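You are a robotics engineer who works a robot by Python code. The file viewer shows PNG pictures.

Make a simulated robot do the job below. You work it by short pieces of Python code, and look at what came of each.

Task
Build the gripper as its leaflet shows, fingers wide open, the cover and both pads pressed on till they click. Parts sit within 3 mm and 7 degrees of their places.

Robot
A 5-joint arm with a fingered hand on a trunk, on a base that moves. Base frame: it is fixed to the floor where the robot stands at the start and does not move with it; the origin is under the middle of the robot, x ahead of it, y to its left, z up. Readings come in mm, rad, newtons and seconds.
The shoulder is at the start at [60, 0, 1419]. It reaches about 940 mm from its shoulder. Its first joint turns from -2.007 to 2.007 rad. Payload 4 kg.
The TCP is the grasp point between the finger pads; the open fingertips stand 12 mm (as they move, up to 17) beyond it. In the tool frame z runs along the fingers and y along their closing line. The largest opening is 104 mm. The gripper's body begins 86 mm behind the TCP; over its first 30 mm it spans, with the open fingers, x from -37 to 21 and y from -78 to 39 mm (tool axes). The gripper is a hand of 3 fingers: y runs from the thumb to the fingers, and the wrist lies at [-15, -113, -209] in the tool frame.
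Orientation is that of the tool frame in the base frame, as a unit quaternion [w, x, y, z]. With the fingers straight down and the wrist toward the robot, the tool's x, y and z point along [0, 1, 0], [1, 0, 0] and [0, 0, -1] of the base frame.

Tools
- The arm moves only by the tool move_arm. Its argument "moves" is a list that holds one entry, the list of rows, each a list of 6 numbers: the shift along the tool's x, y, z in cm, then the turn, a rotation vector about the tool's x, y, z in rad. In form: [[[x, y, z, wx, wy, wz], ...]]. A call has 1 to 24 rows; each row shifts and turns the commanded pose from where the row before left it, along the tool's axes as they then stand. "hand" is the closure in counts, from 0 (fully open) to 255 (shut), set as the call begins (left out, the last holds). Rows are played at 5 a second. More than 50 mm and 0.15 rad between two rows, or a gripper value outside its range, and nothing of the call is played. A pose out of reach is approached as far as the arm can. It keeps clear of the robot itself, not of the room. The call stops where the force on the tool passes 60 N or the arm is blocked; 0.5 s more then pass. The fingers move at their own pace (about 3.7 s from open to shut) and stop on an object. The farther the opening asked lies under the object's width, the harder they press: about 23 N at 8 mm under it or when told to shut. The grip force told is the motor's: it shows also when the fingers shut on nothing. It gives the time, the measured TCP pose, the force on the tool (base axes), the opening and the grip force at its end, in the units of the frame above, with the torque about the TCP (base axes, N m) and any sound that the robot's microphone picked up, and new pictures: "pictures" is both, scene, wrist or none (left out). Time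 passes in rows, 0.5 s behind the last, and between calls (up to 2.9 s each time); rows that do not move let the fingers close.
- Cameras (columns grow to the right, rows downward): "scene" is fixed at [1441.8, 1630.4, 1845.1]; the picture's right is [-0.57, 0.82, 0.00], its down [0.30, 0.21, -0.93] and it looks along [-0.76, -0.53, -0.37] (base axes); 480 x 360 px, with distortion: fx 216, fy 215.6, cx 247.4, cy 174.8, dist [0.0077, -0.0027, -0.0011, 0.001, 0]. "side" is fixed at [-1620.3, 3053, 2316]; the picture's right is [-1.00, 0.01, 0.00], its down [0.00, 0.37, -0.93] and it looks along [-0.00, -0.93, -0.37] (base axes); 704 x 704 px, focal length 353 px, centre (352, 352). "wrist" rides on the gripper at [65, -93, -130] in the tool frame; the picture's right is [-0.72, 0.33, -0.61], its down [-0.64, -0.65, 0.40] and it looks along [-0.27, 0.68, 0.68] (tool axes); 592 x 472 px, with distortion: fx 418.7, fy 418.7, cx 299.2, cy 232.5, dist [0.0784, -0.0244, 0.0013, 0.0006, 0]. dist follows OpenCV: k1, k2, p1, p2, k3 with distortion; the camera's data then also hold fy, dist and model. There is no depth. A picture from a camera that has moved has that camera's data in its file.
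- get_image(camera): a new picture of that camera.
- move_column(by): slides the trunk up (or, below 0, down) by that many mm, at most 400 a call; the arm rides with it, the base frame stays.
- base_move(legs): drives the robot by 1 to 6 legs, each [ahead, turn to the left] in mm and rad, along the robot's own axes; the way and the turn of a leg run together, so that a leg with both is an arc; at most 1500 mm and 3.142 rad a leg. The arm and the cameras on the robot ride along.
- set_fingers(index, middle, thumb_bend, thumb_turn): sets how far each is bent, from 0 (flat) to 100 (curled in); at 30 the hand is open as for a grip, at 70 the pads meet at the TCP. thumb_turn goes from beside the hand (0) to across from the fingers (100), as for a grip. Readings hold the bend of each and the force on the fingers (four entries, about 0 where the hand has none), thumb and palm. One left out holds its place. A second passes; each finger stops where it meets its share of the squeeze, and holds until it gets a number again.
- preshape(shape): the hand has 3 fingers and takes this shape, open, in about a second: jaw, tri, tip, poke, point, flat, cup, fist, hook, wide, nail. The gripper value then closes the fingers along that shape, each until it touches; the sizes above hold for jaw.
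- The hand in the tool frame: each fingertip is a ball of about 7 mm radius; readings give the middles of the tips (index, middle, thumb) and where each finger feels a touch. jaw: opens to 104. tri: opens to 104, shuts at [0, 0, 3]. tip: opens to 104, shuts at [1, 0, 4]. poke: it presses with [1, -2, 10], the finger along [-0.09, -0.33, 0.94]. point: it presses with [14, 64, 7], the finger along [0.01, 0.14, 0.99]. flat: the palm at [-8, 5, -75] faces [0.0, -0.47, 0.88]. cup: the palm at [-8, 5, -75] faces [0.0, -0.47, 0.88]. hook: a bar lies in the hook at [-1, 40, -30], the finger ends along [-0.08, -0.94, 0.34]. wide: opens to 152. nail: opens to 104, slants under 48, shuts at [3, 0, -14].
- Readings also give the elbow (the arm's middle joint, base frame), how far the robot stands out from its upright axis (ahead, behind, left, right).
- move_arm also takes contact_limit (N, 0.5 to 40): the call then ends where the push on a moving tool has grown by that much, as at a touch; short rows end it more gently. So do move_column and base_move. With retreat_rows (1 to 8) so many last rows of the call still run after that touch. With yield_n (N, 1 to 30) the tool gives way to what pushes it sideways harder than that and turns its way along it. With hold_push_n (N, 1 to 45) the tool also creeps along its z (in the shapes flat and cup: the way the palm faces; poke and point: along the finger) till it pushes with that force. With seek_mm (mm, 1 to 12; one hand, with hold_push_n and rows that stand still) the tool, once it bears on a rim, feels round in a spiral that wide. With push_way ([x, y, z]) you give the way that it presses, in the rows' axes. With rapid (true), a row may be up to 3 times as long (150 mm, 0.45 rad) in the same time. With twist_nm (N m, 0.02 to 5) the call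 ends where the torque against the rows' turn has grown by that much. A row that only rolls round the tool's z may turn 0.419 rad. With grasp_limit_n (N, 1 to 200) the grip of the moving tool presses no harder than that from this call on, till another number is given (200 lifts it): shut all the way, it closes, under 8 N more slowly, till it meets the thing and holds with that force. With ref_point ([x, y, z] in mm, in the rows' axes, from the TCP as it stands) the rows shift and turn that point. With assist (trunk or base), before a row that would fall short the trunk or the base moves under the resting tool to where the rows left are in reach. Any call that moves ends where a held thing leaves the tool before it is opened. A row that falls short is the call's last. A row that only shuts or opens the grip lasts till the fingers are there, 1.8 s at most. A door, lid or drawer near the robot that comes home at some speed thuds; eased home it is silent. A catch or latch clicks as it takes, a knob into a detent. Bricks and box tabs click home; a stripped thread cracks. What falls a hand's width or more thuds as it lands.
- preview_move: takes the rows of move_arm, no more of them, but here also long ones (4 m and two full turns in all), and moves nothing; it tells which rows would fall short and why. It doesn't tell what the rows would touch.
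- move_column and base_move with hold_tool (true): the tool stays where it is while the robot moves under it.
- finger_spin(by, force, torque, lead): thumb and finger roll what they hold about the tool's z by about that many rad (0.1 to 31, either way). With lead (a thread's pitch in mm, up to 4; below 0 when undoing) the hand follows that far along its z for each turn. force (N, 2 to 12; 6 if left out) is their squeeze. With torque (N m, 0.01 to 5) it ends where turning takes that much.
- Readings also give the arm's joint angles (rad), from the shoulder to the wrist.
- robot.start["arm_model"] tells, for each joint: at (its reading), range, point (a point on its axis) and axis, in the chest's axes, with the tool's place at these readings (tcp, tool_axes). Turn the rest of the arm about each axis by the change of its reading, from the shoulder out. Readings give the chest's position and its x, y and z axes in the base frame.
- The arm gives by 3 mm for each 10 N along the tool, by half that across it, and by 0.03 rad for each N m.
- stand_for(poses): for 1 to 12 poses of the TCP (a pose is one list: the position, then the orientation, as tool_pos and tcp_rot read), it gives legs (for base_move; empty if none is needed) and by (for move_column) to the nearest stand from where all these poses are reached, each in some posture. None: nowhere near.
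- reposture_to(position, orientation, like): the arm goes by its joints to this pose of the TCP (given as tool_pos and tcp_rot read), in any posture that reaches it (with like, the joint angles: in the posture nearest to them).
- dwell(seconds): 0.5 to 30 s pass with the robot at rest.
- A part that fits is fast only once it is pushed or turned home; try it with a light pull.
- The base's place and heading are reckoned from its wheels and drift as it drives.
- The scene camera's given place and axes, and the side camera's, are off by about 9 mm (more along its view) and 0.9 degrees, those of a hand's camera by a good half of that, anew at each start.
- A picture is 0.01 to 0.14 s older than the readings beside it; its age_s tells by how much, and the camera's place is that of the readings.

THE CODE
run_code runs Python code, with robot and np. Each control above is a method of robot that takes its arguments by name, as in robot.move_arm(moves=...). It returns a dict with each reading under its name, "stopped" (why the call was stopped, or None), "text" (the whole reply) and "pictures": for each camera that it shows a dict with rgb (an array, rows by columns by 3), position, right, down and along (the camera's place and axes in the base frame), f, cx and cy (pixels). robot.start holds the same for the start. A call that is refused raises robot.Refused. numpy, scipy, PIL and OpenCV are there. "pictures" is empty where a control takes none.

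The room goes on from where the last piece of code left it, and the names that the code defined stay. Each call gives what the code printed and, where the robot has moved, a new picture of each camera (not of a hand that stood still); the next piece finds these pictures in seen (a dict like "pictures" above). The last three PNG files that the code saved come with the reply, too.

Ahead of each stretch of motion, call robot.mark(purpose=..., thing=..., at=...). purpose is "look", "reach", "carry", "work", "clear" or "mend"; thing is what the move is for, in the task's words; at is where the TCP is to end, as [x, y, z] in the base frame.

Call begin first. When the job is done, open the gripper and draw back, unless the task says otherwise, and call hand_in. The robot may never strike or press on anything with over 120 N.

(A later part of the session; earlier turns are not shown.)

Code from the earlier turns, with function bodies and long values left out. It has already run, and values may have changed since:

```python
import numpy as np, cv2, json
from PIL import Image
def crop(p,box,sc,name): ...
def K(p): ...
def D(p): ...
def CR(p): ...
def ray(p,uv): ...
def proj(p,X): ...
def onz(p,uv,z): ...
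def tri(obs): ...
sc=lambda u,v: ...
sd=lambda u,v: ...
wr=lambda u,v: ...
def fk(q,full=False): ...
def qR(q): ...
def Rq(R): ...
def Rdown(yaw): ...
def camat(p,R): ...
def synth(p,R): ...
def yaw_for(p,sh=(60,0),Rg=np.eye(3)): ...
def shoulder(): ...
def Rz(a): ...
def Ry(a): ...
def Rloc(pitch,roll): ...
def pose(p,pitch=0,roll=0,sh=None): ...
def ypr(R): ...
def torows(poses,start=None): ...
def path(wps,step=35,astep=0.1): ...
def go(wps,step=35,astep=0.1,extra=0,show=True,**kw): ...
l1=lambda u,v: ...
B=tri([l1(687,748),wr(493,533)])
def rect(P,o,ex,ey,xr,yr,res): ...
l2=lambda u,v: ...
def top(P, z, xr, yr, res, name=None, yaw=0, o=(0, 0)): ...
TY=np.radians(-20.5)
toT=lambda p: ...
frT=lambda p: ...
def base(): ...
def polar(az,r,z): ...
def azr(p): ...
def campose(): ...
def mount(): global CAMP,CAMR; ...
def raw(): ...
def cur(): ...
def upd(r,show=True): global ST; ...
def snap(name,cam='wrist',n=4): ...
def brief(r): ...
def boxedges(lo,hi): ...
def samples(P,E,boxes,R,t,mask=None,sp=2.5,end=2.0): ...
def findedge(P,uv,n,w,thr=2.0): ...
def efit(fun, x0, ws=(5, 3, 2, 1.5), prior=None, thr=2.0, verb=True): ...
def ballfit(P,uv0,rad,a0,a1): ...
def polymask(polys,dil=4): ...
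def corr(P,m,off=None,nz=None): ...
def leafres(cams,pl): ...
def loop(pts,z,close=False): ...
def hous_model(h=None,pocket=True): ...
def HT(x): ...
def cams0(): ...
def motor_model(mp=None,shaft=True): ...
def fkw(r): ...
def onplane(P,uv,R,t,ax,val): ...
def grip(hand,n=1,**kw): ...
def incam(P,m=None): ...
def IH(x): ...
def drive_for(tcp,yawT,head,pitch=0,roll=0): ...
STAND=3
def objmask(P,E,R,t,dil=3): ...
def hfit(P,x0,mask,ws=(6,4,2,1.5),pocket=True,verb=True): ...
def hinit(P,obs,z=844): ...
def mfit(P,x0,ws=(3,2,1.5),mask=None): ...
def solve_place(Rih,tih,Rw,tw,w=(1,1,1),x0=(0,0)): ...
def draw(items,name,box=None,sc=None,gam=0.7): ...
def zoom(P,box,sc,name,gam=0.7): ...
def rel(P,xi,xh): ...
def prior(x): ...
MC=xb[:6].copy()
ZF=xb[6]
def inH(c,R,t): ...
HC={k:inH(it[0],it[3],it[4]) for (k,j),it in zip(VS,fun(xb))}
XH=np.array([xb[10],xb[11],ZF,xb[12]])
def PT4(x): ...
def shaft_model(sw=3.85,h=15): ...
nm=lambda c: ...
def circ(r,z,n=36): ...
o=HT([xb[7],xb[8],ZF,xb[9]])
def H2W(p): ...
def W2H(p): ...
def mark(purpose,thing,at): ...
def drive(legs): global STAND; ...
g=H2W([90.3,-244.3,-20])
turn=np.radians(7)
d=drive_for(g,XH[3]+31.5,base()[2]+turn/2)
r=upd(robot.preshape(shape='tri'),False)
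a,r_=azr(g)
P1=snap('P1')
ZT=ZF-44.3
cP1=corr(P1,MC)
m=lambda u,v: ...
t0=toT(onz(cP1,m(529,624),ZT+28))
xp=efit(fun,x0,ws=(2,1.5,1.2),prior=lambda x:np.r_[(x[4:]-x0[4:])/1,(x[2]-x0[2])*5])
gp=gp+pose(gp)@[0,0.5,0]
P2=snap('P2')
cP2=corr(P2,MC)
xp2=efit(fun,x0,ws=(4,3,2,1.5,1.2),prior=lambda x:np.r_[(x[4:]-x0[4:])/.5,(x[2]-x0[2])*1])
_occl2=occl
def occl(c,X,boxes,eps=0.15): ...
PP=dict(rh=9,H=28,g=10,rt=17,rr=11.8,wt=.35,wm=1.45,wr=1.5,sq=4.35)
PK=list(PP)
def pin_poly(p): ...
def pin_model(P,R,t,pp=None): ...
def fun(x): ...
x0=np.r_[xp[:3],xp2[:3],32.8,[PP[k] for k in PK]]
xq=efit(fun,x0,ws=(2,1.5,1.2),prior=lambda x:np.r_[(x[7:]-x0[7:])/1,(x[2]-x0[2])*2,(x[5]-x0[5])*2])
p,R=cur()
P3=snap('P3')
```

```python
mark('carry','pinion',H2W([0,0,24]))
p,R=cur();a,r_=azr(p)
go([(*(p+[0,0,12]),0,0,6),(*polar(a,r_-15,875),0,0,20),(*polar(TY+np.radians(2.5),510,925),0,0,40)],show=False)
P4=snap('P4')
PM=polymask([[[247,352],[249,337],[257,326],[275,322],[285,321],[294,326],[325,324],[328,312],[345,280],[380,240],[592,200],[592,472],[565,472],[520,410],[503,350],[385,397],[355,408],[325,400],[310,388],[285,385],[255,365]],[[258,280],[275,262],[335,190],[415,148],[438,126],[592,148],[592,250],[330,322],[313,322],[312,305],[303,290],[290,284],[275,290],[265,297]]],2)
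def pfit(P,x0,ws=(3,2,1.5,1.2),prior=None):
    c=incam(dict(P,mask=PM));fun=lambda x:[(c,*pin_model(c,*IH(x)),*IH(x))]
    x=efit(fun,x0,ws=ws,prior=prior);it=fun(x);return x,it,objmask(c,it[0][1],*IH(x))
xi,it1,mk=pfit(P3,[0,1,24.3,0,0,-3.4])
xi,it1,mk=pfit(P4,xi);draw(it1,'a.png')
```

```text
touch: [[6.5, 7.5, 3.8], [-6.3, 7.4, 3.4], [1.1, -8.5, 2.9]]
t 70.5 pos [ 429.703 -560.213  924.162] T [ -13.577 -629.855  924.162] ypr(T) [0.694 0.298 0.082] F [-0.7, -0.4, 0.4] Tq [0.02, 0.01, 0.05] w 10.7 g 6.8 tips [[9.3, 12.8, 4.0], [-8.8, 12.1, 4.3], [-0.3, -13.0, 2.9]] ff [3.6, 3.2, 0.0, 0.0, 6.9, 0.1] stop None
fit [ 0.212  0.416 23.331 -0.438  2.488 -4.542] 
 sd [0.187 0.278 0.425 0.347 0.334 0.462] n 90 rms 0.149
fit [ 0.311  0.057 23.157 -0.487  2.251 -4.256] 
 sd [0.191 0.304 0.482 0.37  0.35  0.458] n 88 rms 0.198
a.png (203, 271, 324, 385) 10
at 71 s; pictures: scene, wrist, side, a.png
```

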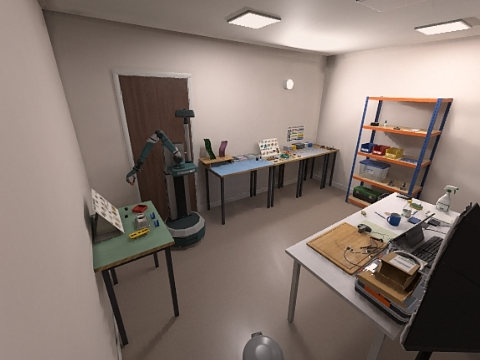

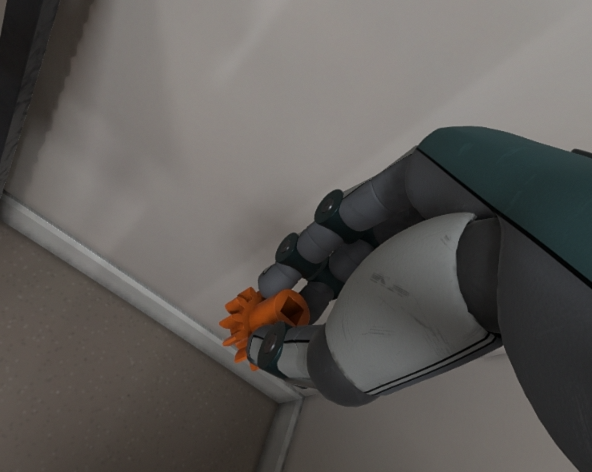

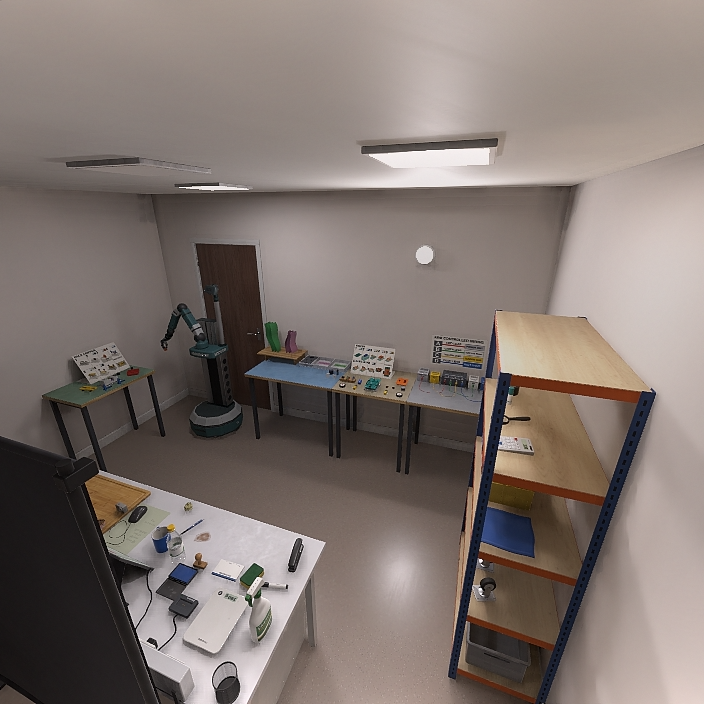

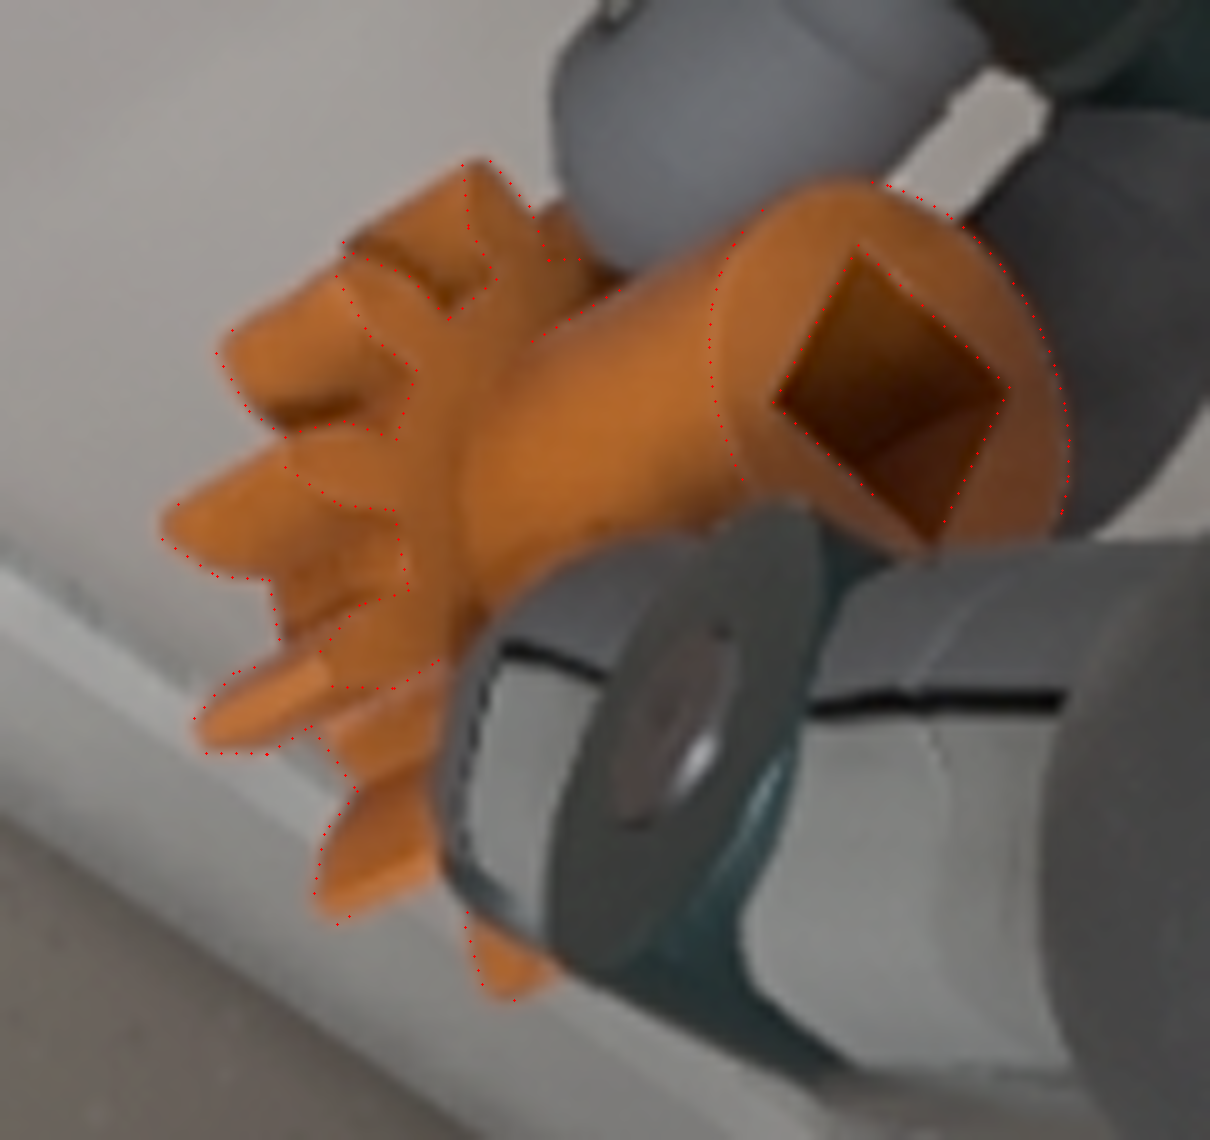

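```python
m=lambda u,v:(u/2.5-.3,v/2.5-.3)
LB=o[0].T@(B[0]-o[1]) if False else None
pa=tri([(HC['L1'],m(517,581)),(HC['W0'],(212/3.5-.36,348/3.5-.36))])[0];pb=tri([(HC['L1'],m(687,748)),(HC['W0'],(493/3.5-.36,533/3.5-.36))])[0];print(pa,pb)
qa,qb,qc=[toT(onz(cP1,m(*uv),ZF+(pa[2]+pb[2])/2)) for uv in[(471,233),(631,536),(797,855)]];print(qa,qb,qc)
yw=np.degrees(np.arctan2(*(qa-qc)[1::-1]))-90;print(yw)
XH=np.r_[np.array([93.5,-216.3])-(Rz(np.radians(yw))@[90.3,-244.3,0])[:2],ZF,yw];print(XH)
turn=np.radians(-5);d=drive_for(H2W([0,0,24]),XH[3]-1.0+4.3,base()[2]+turn/2);print(d)
drive([[d,turn]])
P5=snap('P5');crop(P5,(0,0,592,472),2.5,'a.png')
```

```text
[ 148.285 -125.916  -33.707] [ 147.959 -227.269  -33.703]
[144.15  -94.368 811.163] [ 149.448 -195.455  811.163] [ 154.421 -295.728  811.163]
2.9201247825073295
[ -9.128  23.083 844.868   2.92 ]
601.5753857882638
   touch: [[6.0, 6.9, 3.9], [-5.5, 7.2, 4.4], [1.5, -8.3, 3.4]]
t 74.0 pos [611.088 -26.169 923.496] T [-30.705 -66.109 923.496] ypr(T) [-4.114  0.329  0.103] F [1.3, 0.0, -0.3] Tq [0.03, -0.01, 0.03] w 8.6 g 7.0 tips [[9.3, 12.8, 4.0], [-8.8, 12.1, 4.3], [-0.8, -14.6, 2.5]] ff [4.7, 3.0, 0.0, 0.1, 6.9, 0.1] stop None
base H [-534.028 -101.136] 87.02235998734844 shoulder H [-532.253  -41.744  265.974]
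at 74 s; pictures: scene, wrist, side, a.png
```

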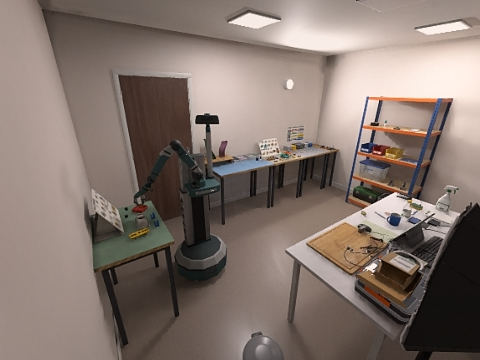

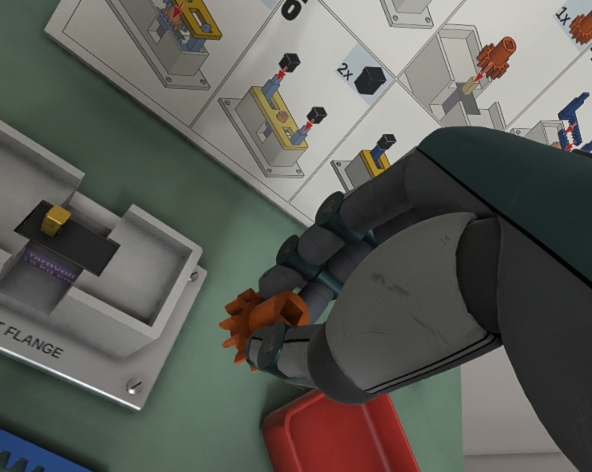

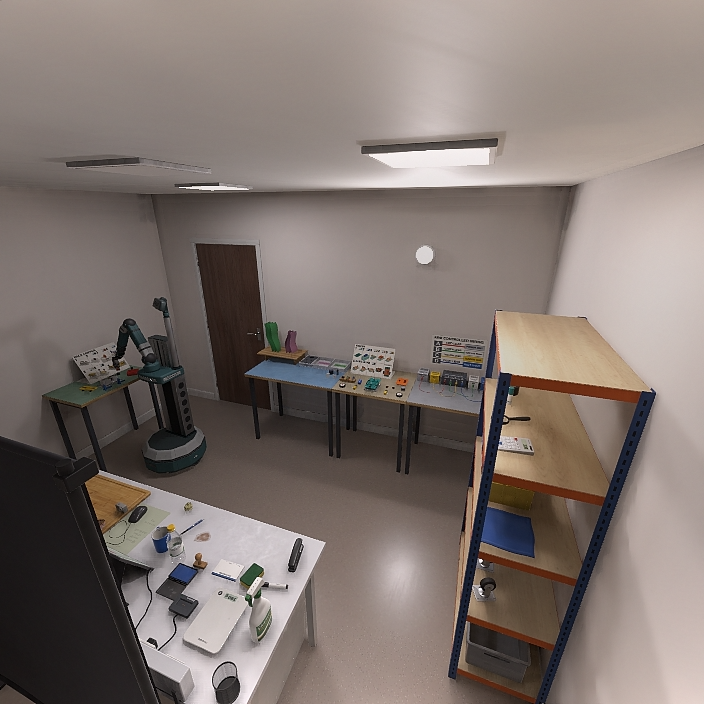

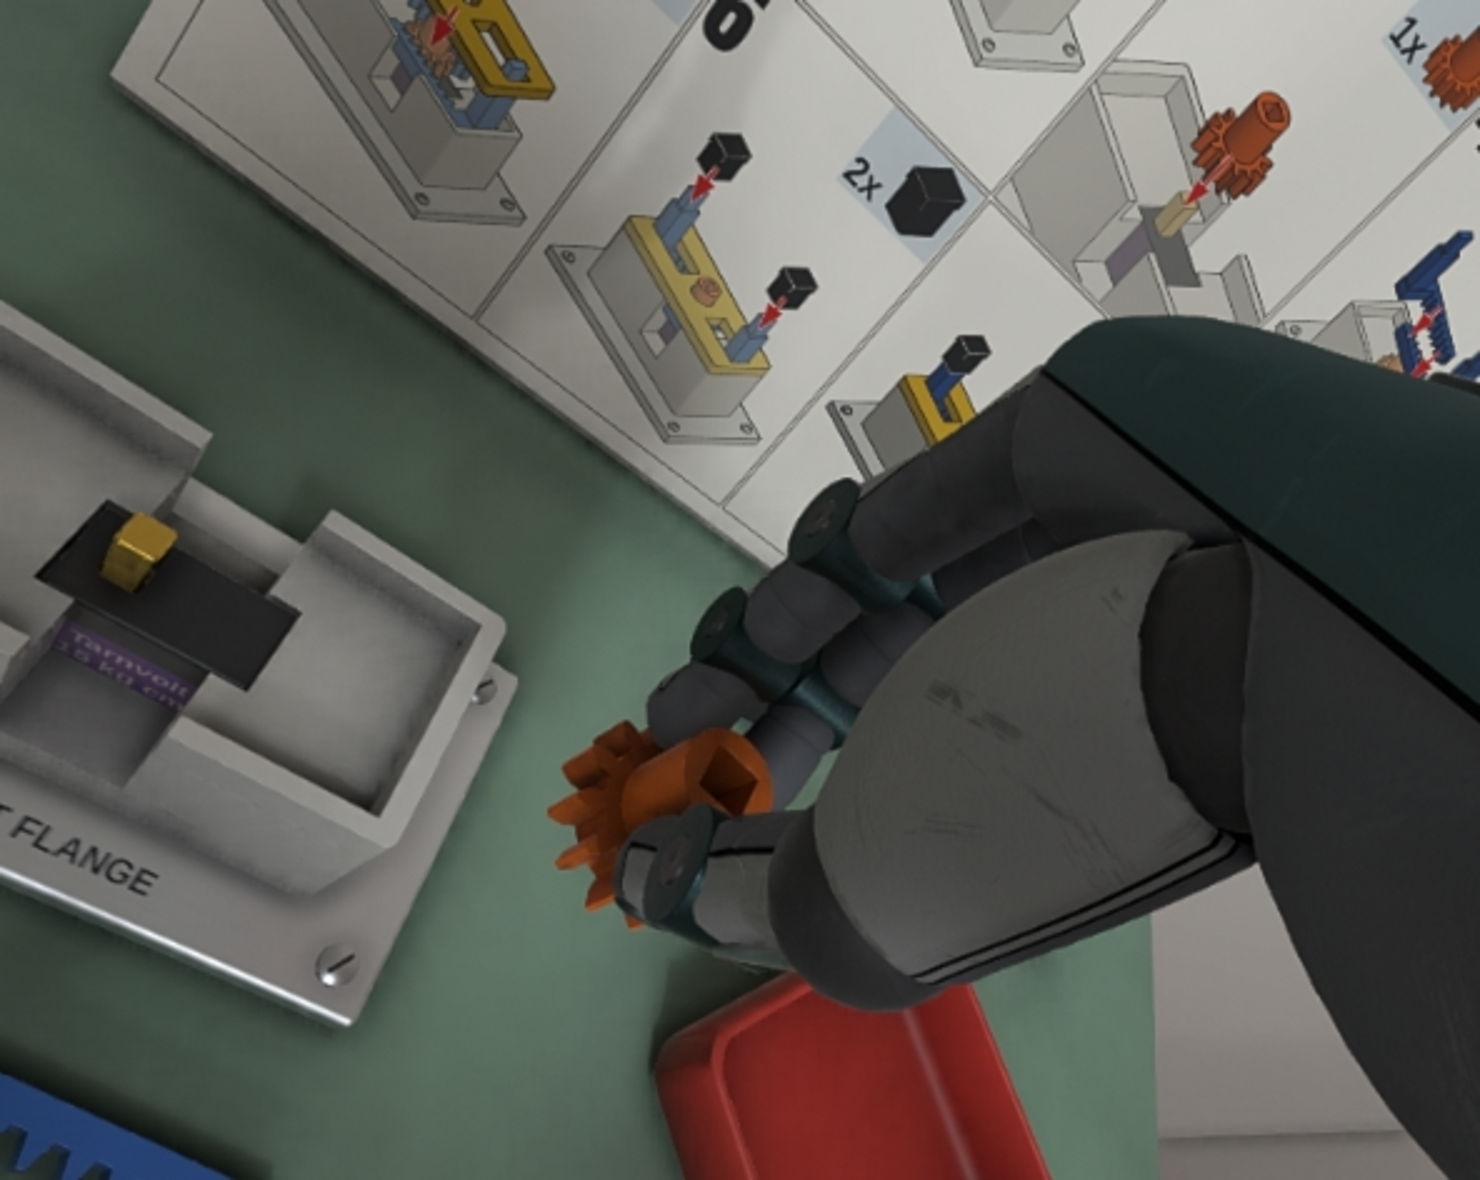

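```python
xi,it1,mk=pfit(P5,xi)
x0=hinit(P5,[((24.5,-62.4,10.4),m(481,623)),((-24.5,-62.4,10.4),m(377,814)),((-10.4,10.4,0),m(35,575))],z=ZF)
SM=polymask([[[38,230],[54,202],[73,213],[55,240]]],2)
xh,it2=hfit(P5,x0,PM|mk|SM,ws=(3,2,1.5));XH=xh.copy();HC['P5']=inH(it2[0][0],*HT(xh))
fun=lambda x:[(nm(HC[k]),*shaft_model(x[4],x[2]),*PT4([x[0],x[1],0,x[3]])) for k in('P5','N8')]
xs=efit(fun,[0,0,14.3,0,3.85],ws=(3,2,1.5),prior=lambda x:[(x[2]-14.3)*1]);draw(fun(xs)[:1],'a.png')
Image.fromarray((255*(np.hstack([rect(HC[k],[0,0,14.2],np.array([0,-1.,0]),np.array([-1.,0,0]),(-12,12),(-12,12),25) for k in('P5','N8','N7')])/255.)**.7).astype(np.uint8)).save('b.png')
Rh,th=HT(XH);x,e=solve_place(*IH(xi),Rh,th+Rh@[0,0,22]);print(x,e)
```

```text
fit [-0.249  0.732 24.692  0.201  1.015 -3.151] 
 sd [0.202 0.302 0.482 0.361 0.384 0.486] n 94 rms 0.19
[ 0.245  0.001  0.475  0.388 -0.455 -0.477]
fit [-13.58   28.515 845.214   3.367] 
 sd [0.065 0.022 0.107 0.032] n 419 rms 0.125
fit [-0.085 -0.466 14.354  0.93   3.82 ] 
 sd [0.213 0.06  0.372 1.087 0.043] n 66 rms 0.295
a.png (23, 188, 86, 252) 12
[659.204  57.034 891.888  -0.018  -0.003] [0.117 0.006 0.082]
at 74 s; pictures: a.png, b.png
```

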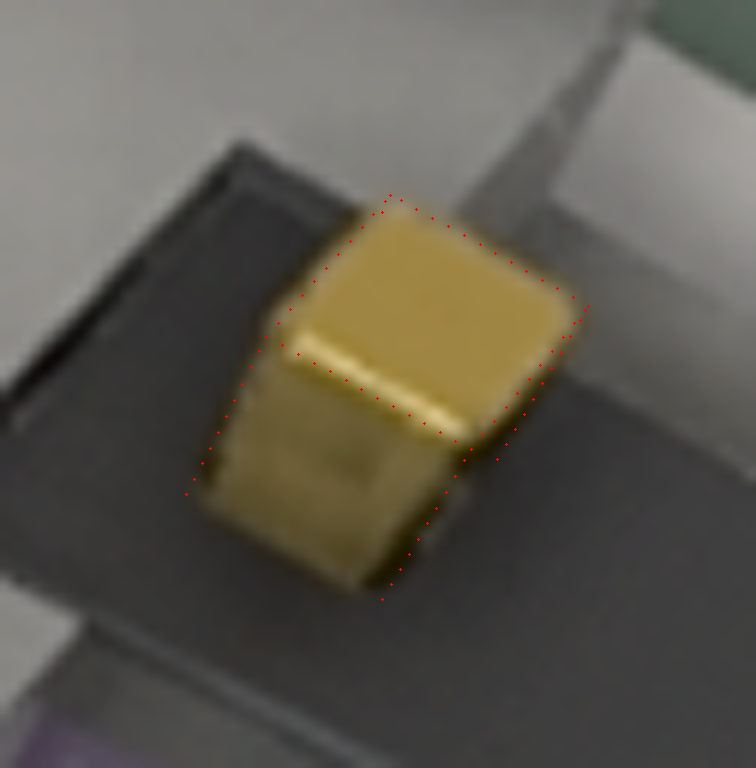

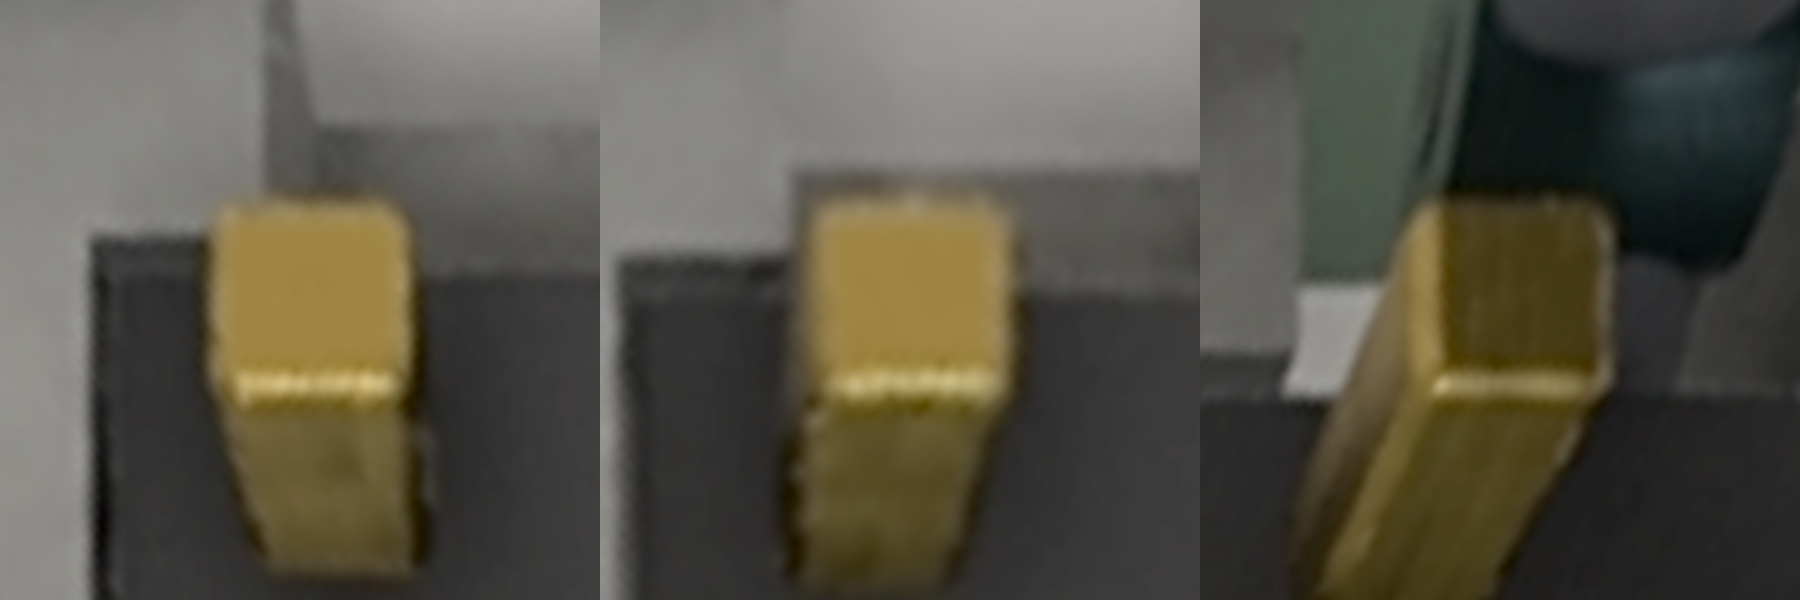

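```python
xi=np.array([0.1,0.4,23.7,-0.2,1.9,-4.0])
x,e=solve_place(*IH(xi),Rh,th+Rh@[0,-0.45,18.5],w=(1,1,.4));print(x,e)
go([(*(x[:3]+Rh@[0,-8,10]),*x[3:],28),(*x,7)],show=False)
def look(name,fit,xi,mask,pocket=False,out='a.png',box=None):
    global XH
    P=snap(name);xi,it1,mk=fit(P,xi);XH,it2=hfit(P,XH,mask|mk,ws=(4,3,2,1.5),pocket=pocket);HC[name]=inH(it2[0][0],*HT(XH));print('REL',*rel(P,xi,XH))
    if out: draw(it2+it1,out,box=box)
    return P,xi
P6,xi6=look('P6',pfit,xi,PM,box=(150,250,330,400))
```

```text
[658.964  56.255 887.388  -0.033  -0.002] [-0.204 -0.012 -0.92 ]
   touch: [[5.8, 7.6, 3.8], [-4.2, 6.9, 4.0], [1.0, -7.7, 2.4]]
t 75.6 pos [660.593  56.672 887.422] T [-13.347  28.823 887.422] ypr(T) [ 6.381 -1.809 -0.021] F [0.3, -0.5, -0.3] Tq [-0.04, -0.03, 0.0] w 8.6 g 6.7 tips [[9.3, 12.8, 4.0], [-8.8, 12.1, 4.3], [-0.8, -14.6, 2.5]] ff [4.7, 2.9, 0.0, 0.0, 6.8, 0.1] stop None
fit [ 0.111  0.196 23.918  0.268  1.006 -3.436] 
 sd [0.207 0.315 0.493 0.372 0.395 0.476] n 92 rms 0.193
fit [-12.64   28.916 845.47    3.37 ] 
 sd [0.035 0.028 0.058 0.022] n 446 rms 0.156
REL [ 0.234  0.103 18.052] [ 0.328 -0.794 -0.406]
a.png (150, 250, 330, 400) 7
at 76 s; pictures: scene, wrist, side, a.png
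```

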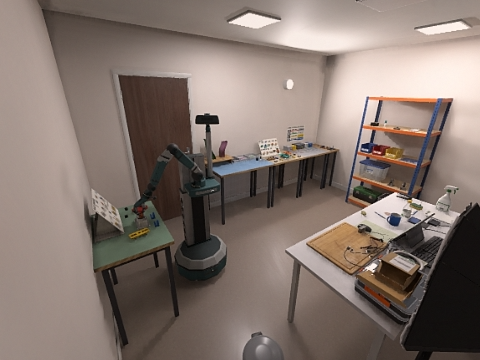

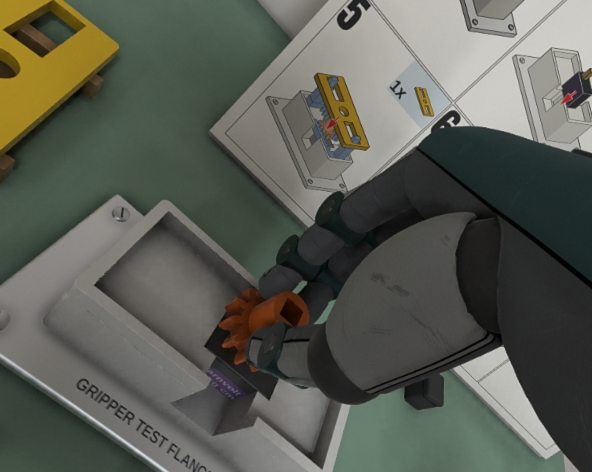

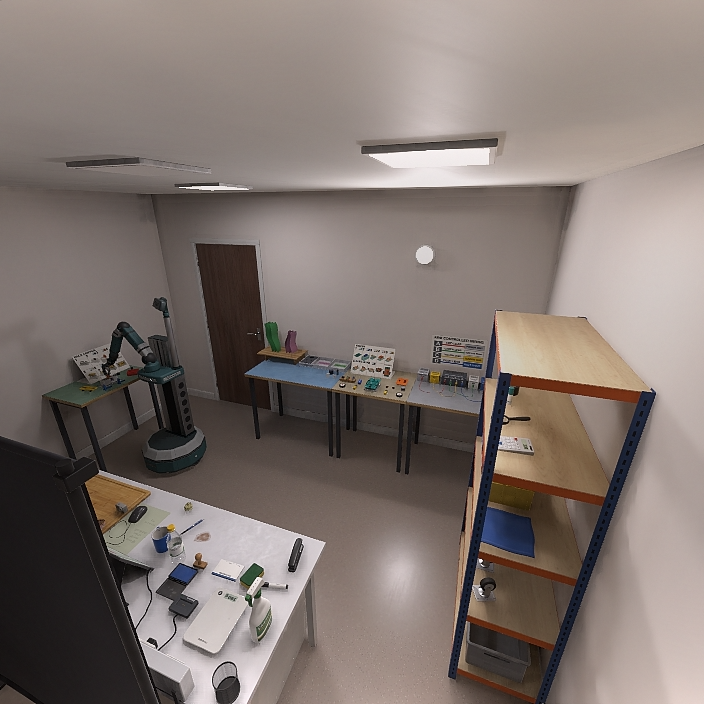

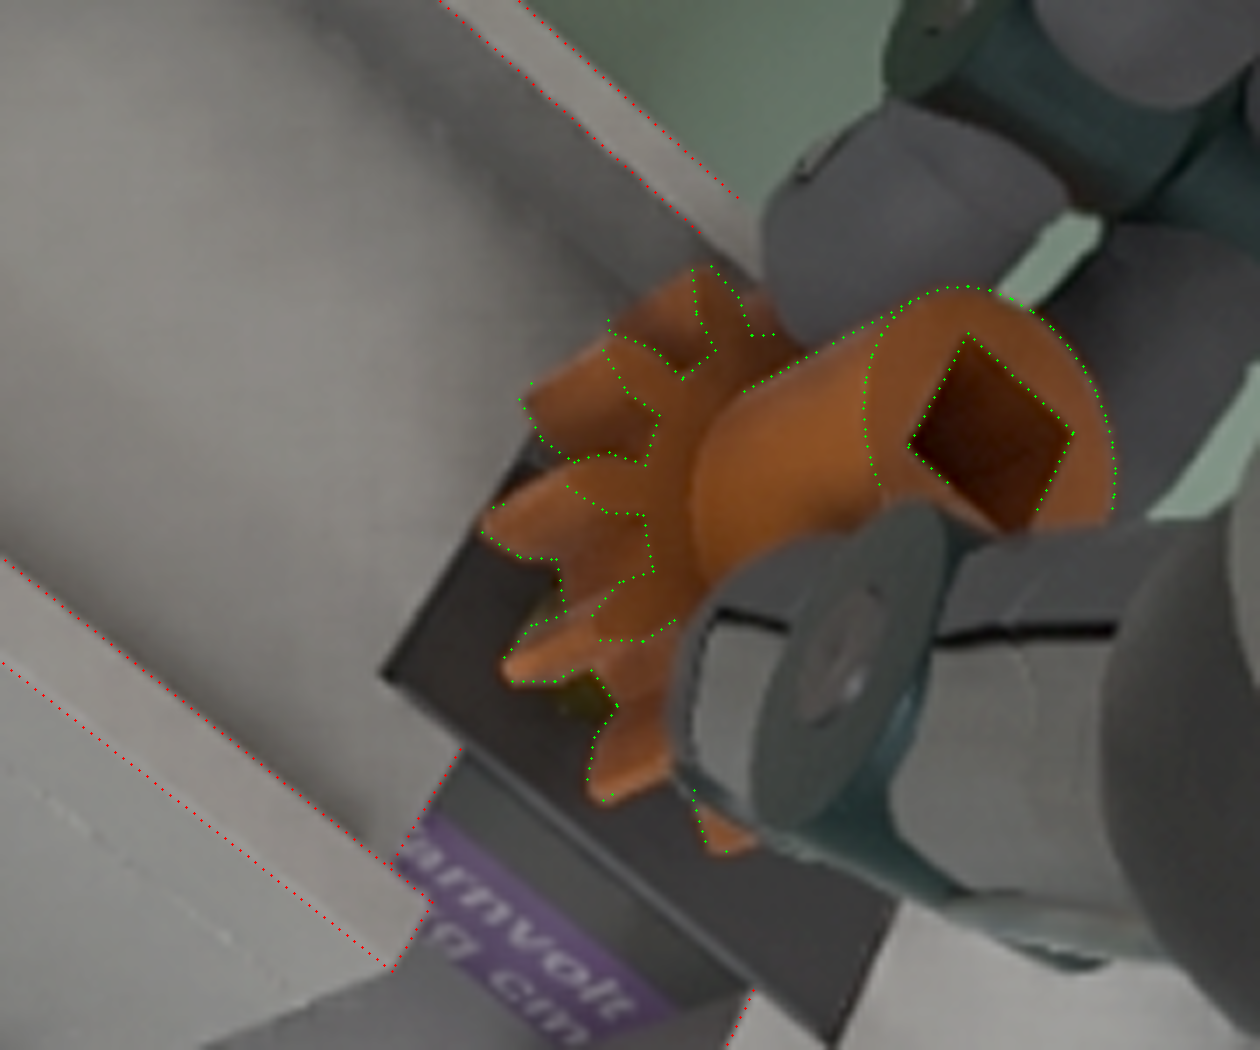

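```python
def rgo(ds,**kw):
    p,R=cur();Rh=HT(XH)[0];_,pi,ro=ypr(R)
    return go([(*(p+Rh@np.array(d[:3],float)),pi+np.radians(d[3] if len(d)>3 else 0),ro+np.radians(d[4] if len(d)>4 else 0),*d[5:]) for d in ds],show=False,**kw)
rgo([(-0.25,-0.55,-2),(-0.25,-0.55,-8)],step=1.2,contact_limit=2.5)
P7,xi7=look('P7',pfit,xi6,PM,box=(150,250,330,400))
```

```text
touch: [[6.4, 7.5, 3.9], [-5.0, 7.3, 5.0], [0.9, -7.6, 3.3]]
t 77.2 pos [659.291  55.574 879.565] T [-14.182  27.339 879.565] ypr(T) [ 6.202 -1.825 -0.183] F [0.2, 0.1, -0.4] Tq [0.03, 0.03, 0.0] w 8.6 g 6.8 tips [[9.3, 12.8, 4.0], [-8.8, 12.1, 4.3], [-0.8, -14.6, 2.5]] ff [4.7, 2.9, 0.0, 0.1, 6.7, 0.0] stop None
fit [ 0.089  0.135 23.81   0.074  0.958 -3.409] 
 sd [0.204 0.31  0.497 0.367 0.399 0.48 ] n 92 rms 0.188
fit [-13.686  28.145 845.129   3.333] 
 sd [0.035 0.026 0.055 0.022] n 457 rms 0.166
REL [ 0.348 -0.687 10.642] [ 0.035 -0.869 -0.396]
a.png (150, 250, 330, 400) 7
at 77 s; pictures: scene, wrist, side, a.png
```

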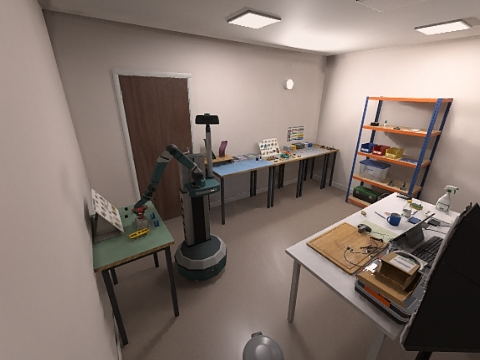

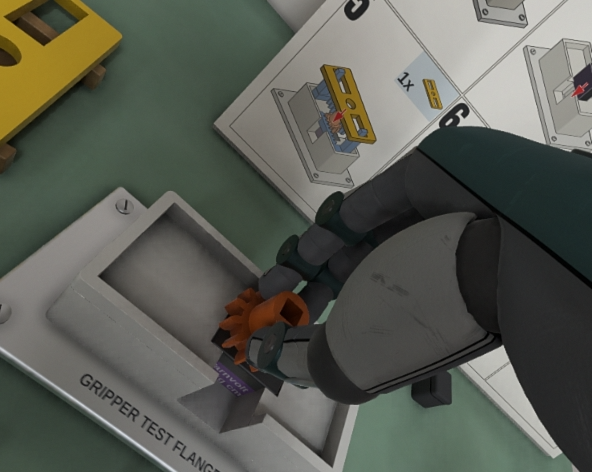

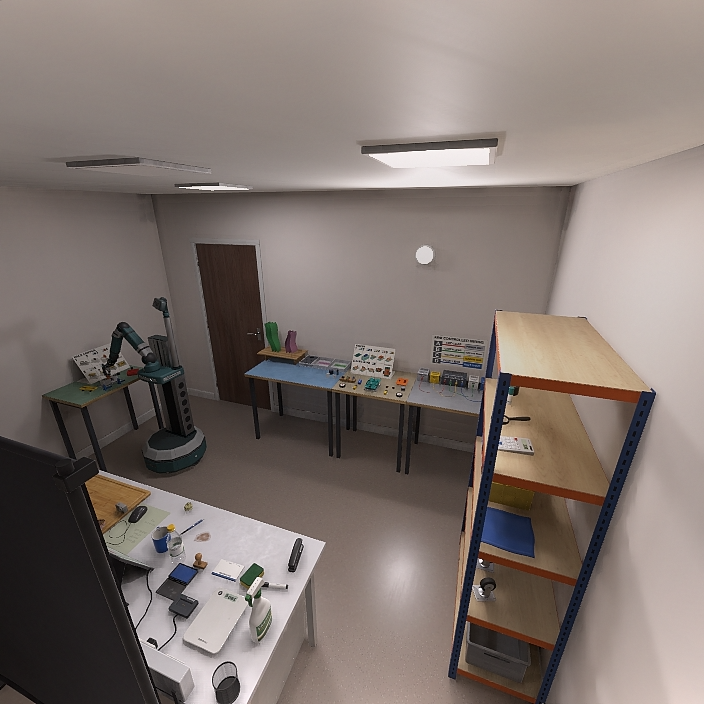

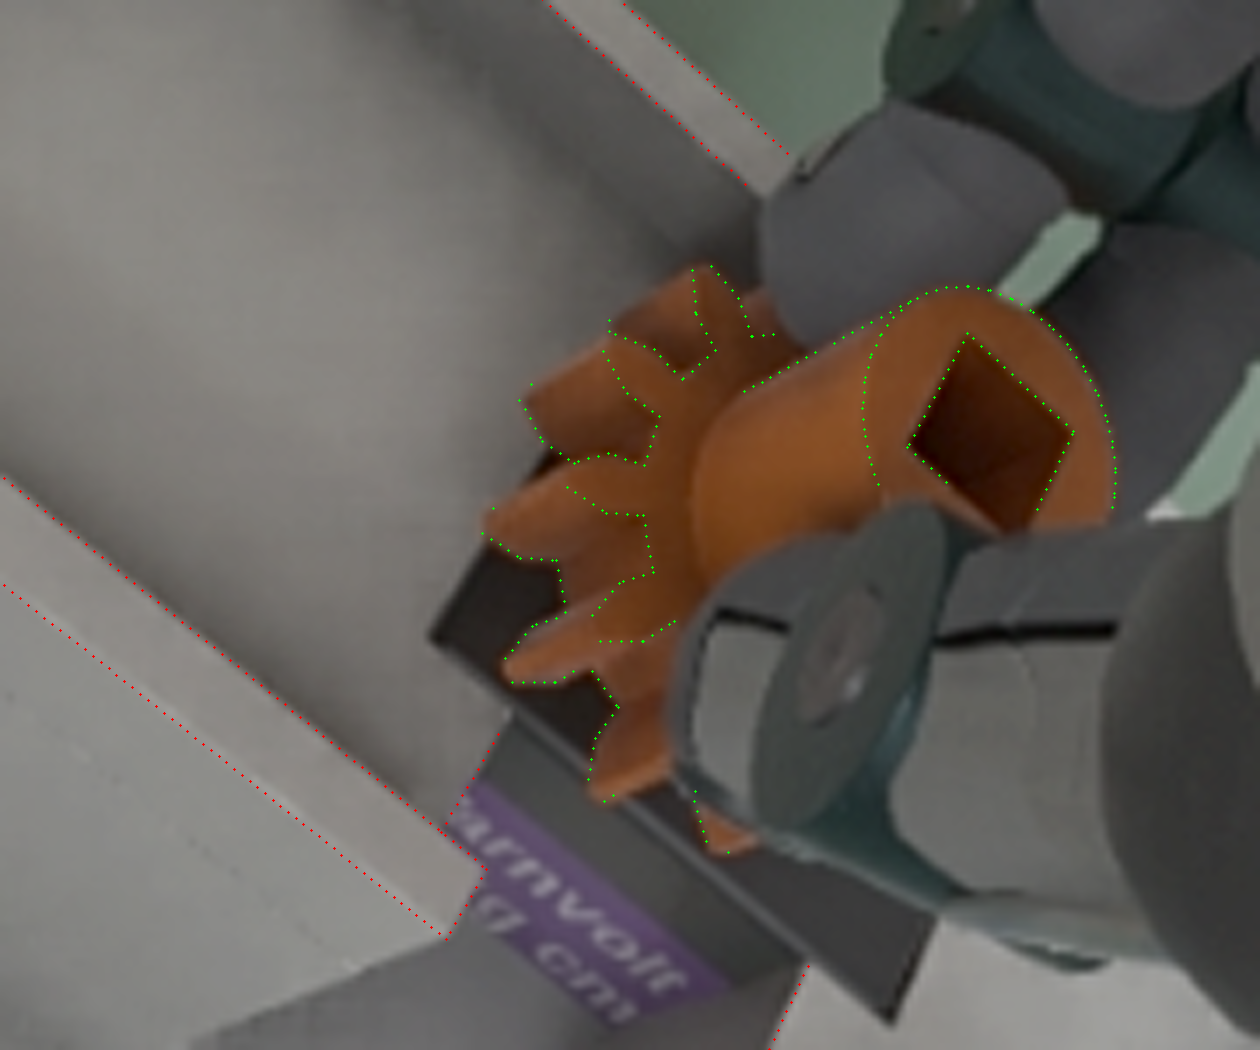

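```python
rgo([(-0.2,0.15,-12.5)],step=1.8,contact_limit=4)
P8,xi8=look('P8',pfit,xi7,PM,box=(150,250,330,400))
```

```text
touch: [[7.1, 6.9, 3.8], [-6.2, 7.9, 4.9], [1.0, -7.7, 3.7]]
t 78.9 pos [660.104  55.901 868.386] T [-13.534  27.93  868.386] ypr(T) [ 6.273 -1.82  -0.084] F [-0.3, -1.4, 2.2] Tq [0.03, 0.01, 0.0] w 8.9 g 7.5 tips [[9.3, 12.8, 4.0], [-8.8, 12.1, 4.3], [-0.8, -14.6, 2.5]] ff [4.8, 3.2, 0.0, 0.0, 7.1, 0.0] stop None
fit [ 0.299 -0.181 23.438  0.716  1.946 -3.074] 
 sd [0.197 0.32  0.497 0.412 0.408 0.508] n 92 rms 0.181
fit [-12.744  28.423 845.559   3.295] 
 sd [0.034 0.027 0.05  0.02 ] n 449 rms 0.164
REL [-0.269 -0.141 -0.605] [ 0.706  0.144 -0.02 ]
a.png (150, 250, 330, 400) 7
at 79 s; pictures: scene, wrist, side, a.png
```

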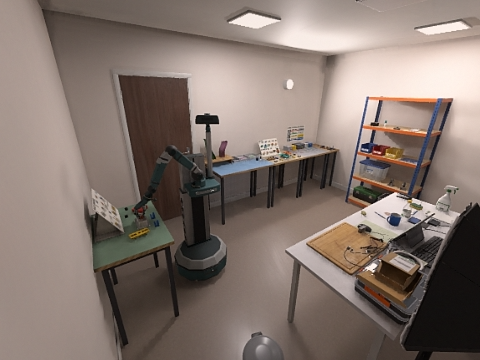

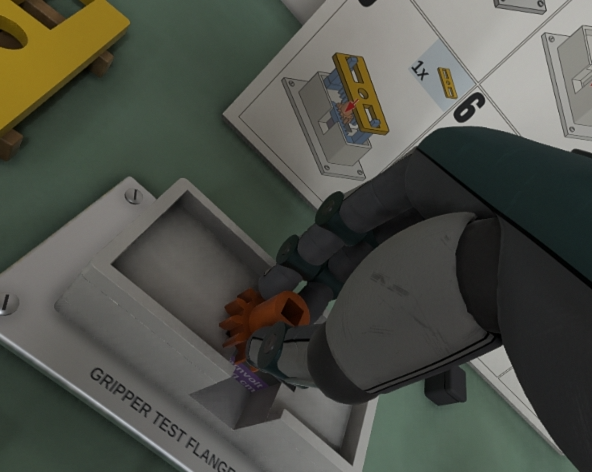

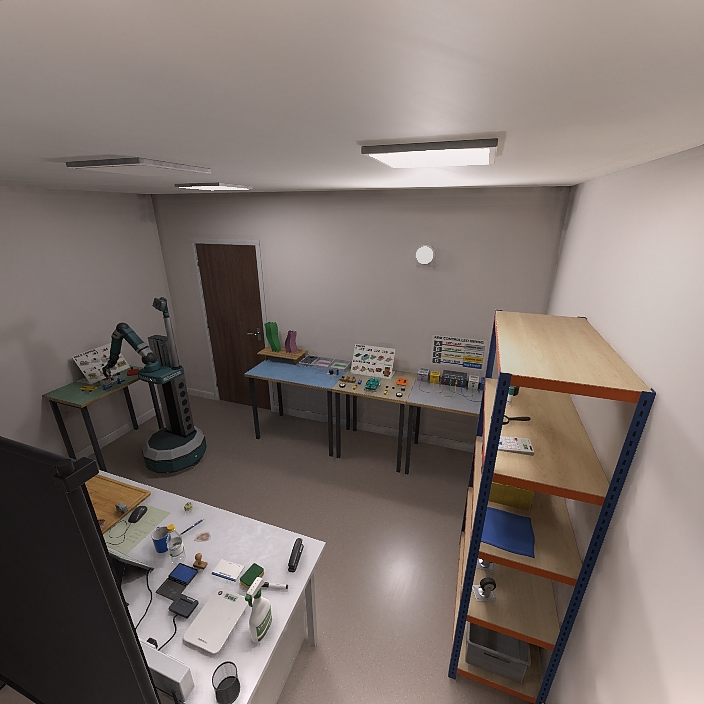

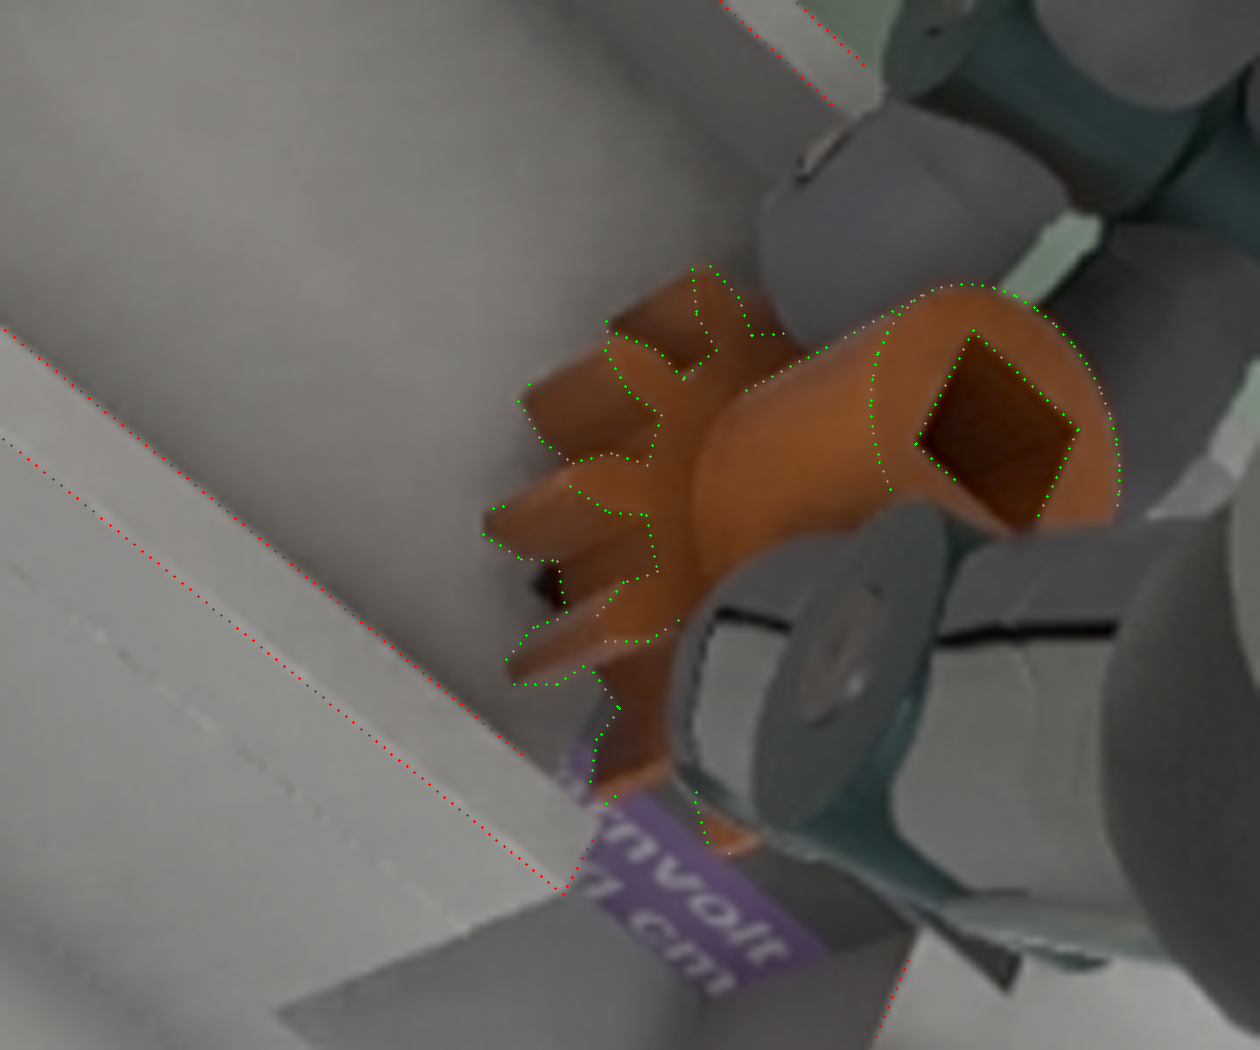

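```python
p,R=cur();mark('clear','pinion',p+[0,0,30])
rows=torows(path([(*(p+[0,0,2]),np.radians(-1.8),0,1),(*(p+[0,0,30]),0,0,14)]))
r=upd(robot.move_arm(moves=[rows],hand=150),False);brief(r)
mark('reach','rack (gripper finger)',H2W([-98,-17,-8]))
go([(*H2W([-135,-8,62]),0,0)],step=35,show=False)
Q1=snap('Q1');crop(Q1,(0,0,592,472),2.5,'a.png')
```

```text
t 80.2 pos [658.408  57.211 895.826] T [-15.582  28.563 895.826] ypr(T) [ 6.27  -0.18  -0.045] F [0.9, 0.1, 0.2] Tq [-0.01, -0.01, 0.0] w 40.6 g 0.0 tips [[9.0, 27.3, 3.9], [-9.0, 29.3, 4.0], [0.3, -30.0, 2.9]] ff [0.0, 0.0, 0.1, 0.1, 0.1, 0.0] stop None
t 81.5 pos [530.366  86.95  906.114] T [-145.93    11.577  906.114] ypr(T) [ 6.    -0.059 -0.316] F [0.4, 0.5, -0.1] Tq [0.02, 0.0, -0.02] w 41.0 g 0.0 tips [[9.3, 29.4, 3.3], [-9.0, 29.3, 4.0], [0.3, -30.0, 2.9]] ff [0.0, 0.0, 0.0, 0.0, 0.0, 0.0] stop None
at 82 s; pictures: scene, wrist, side, a.png
```

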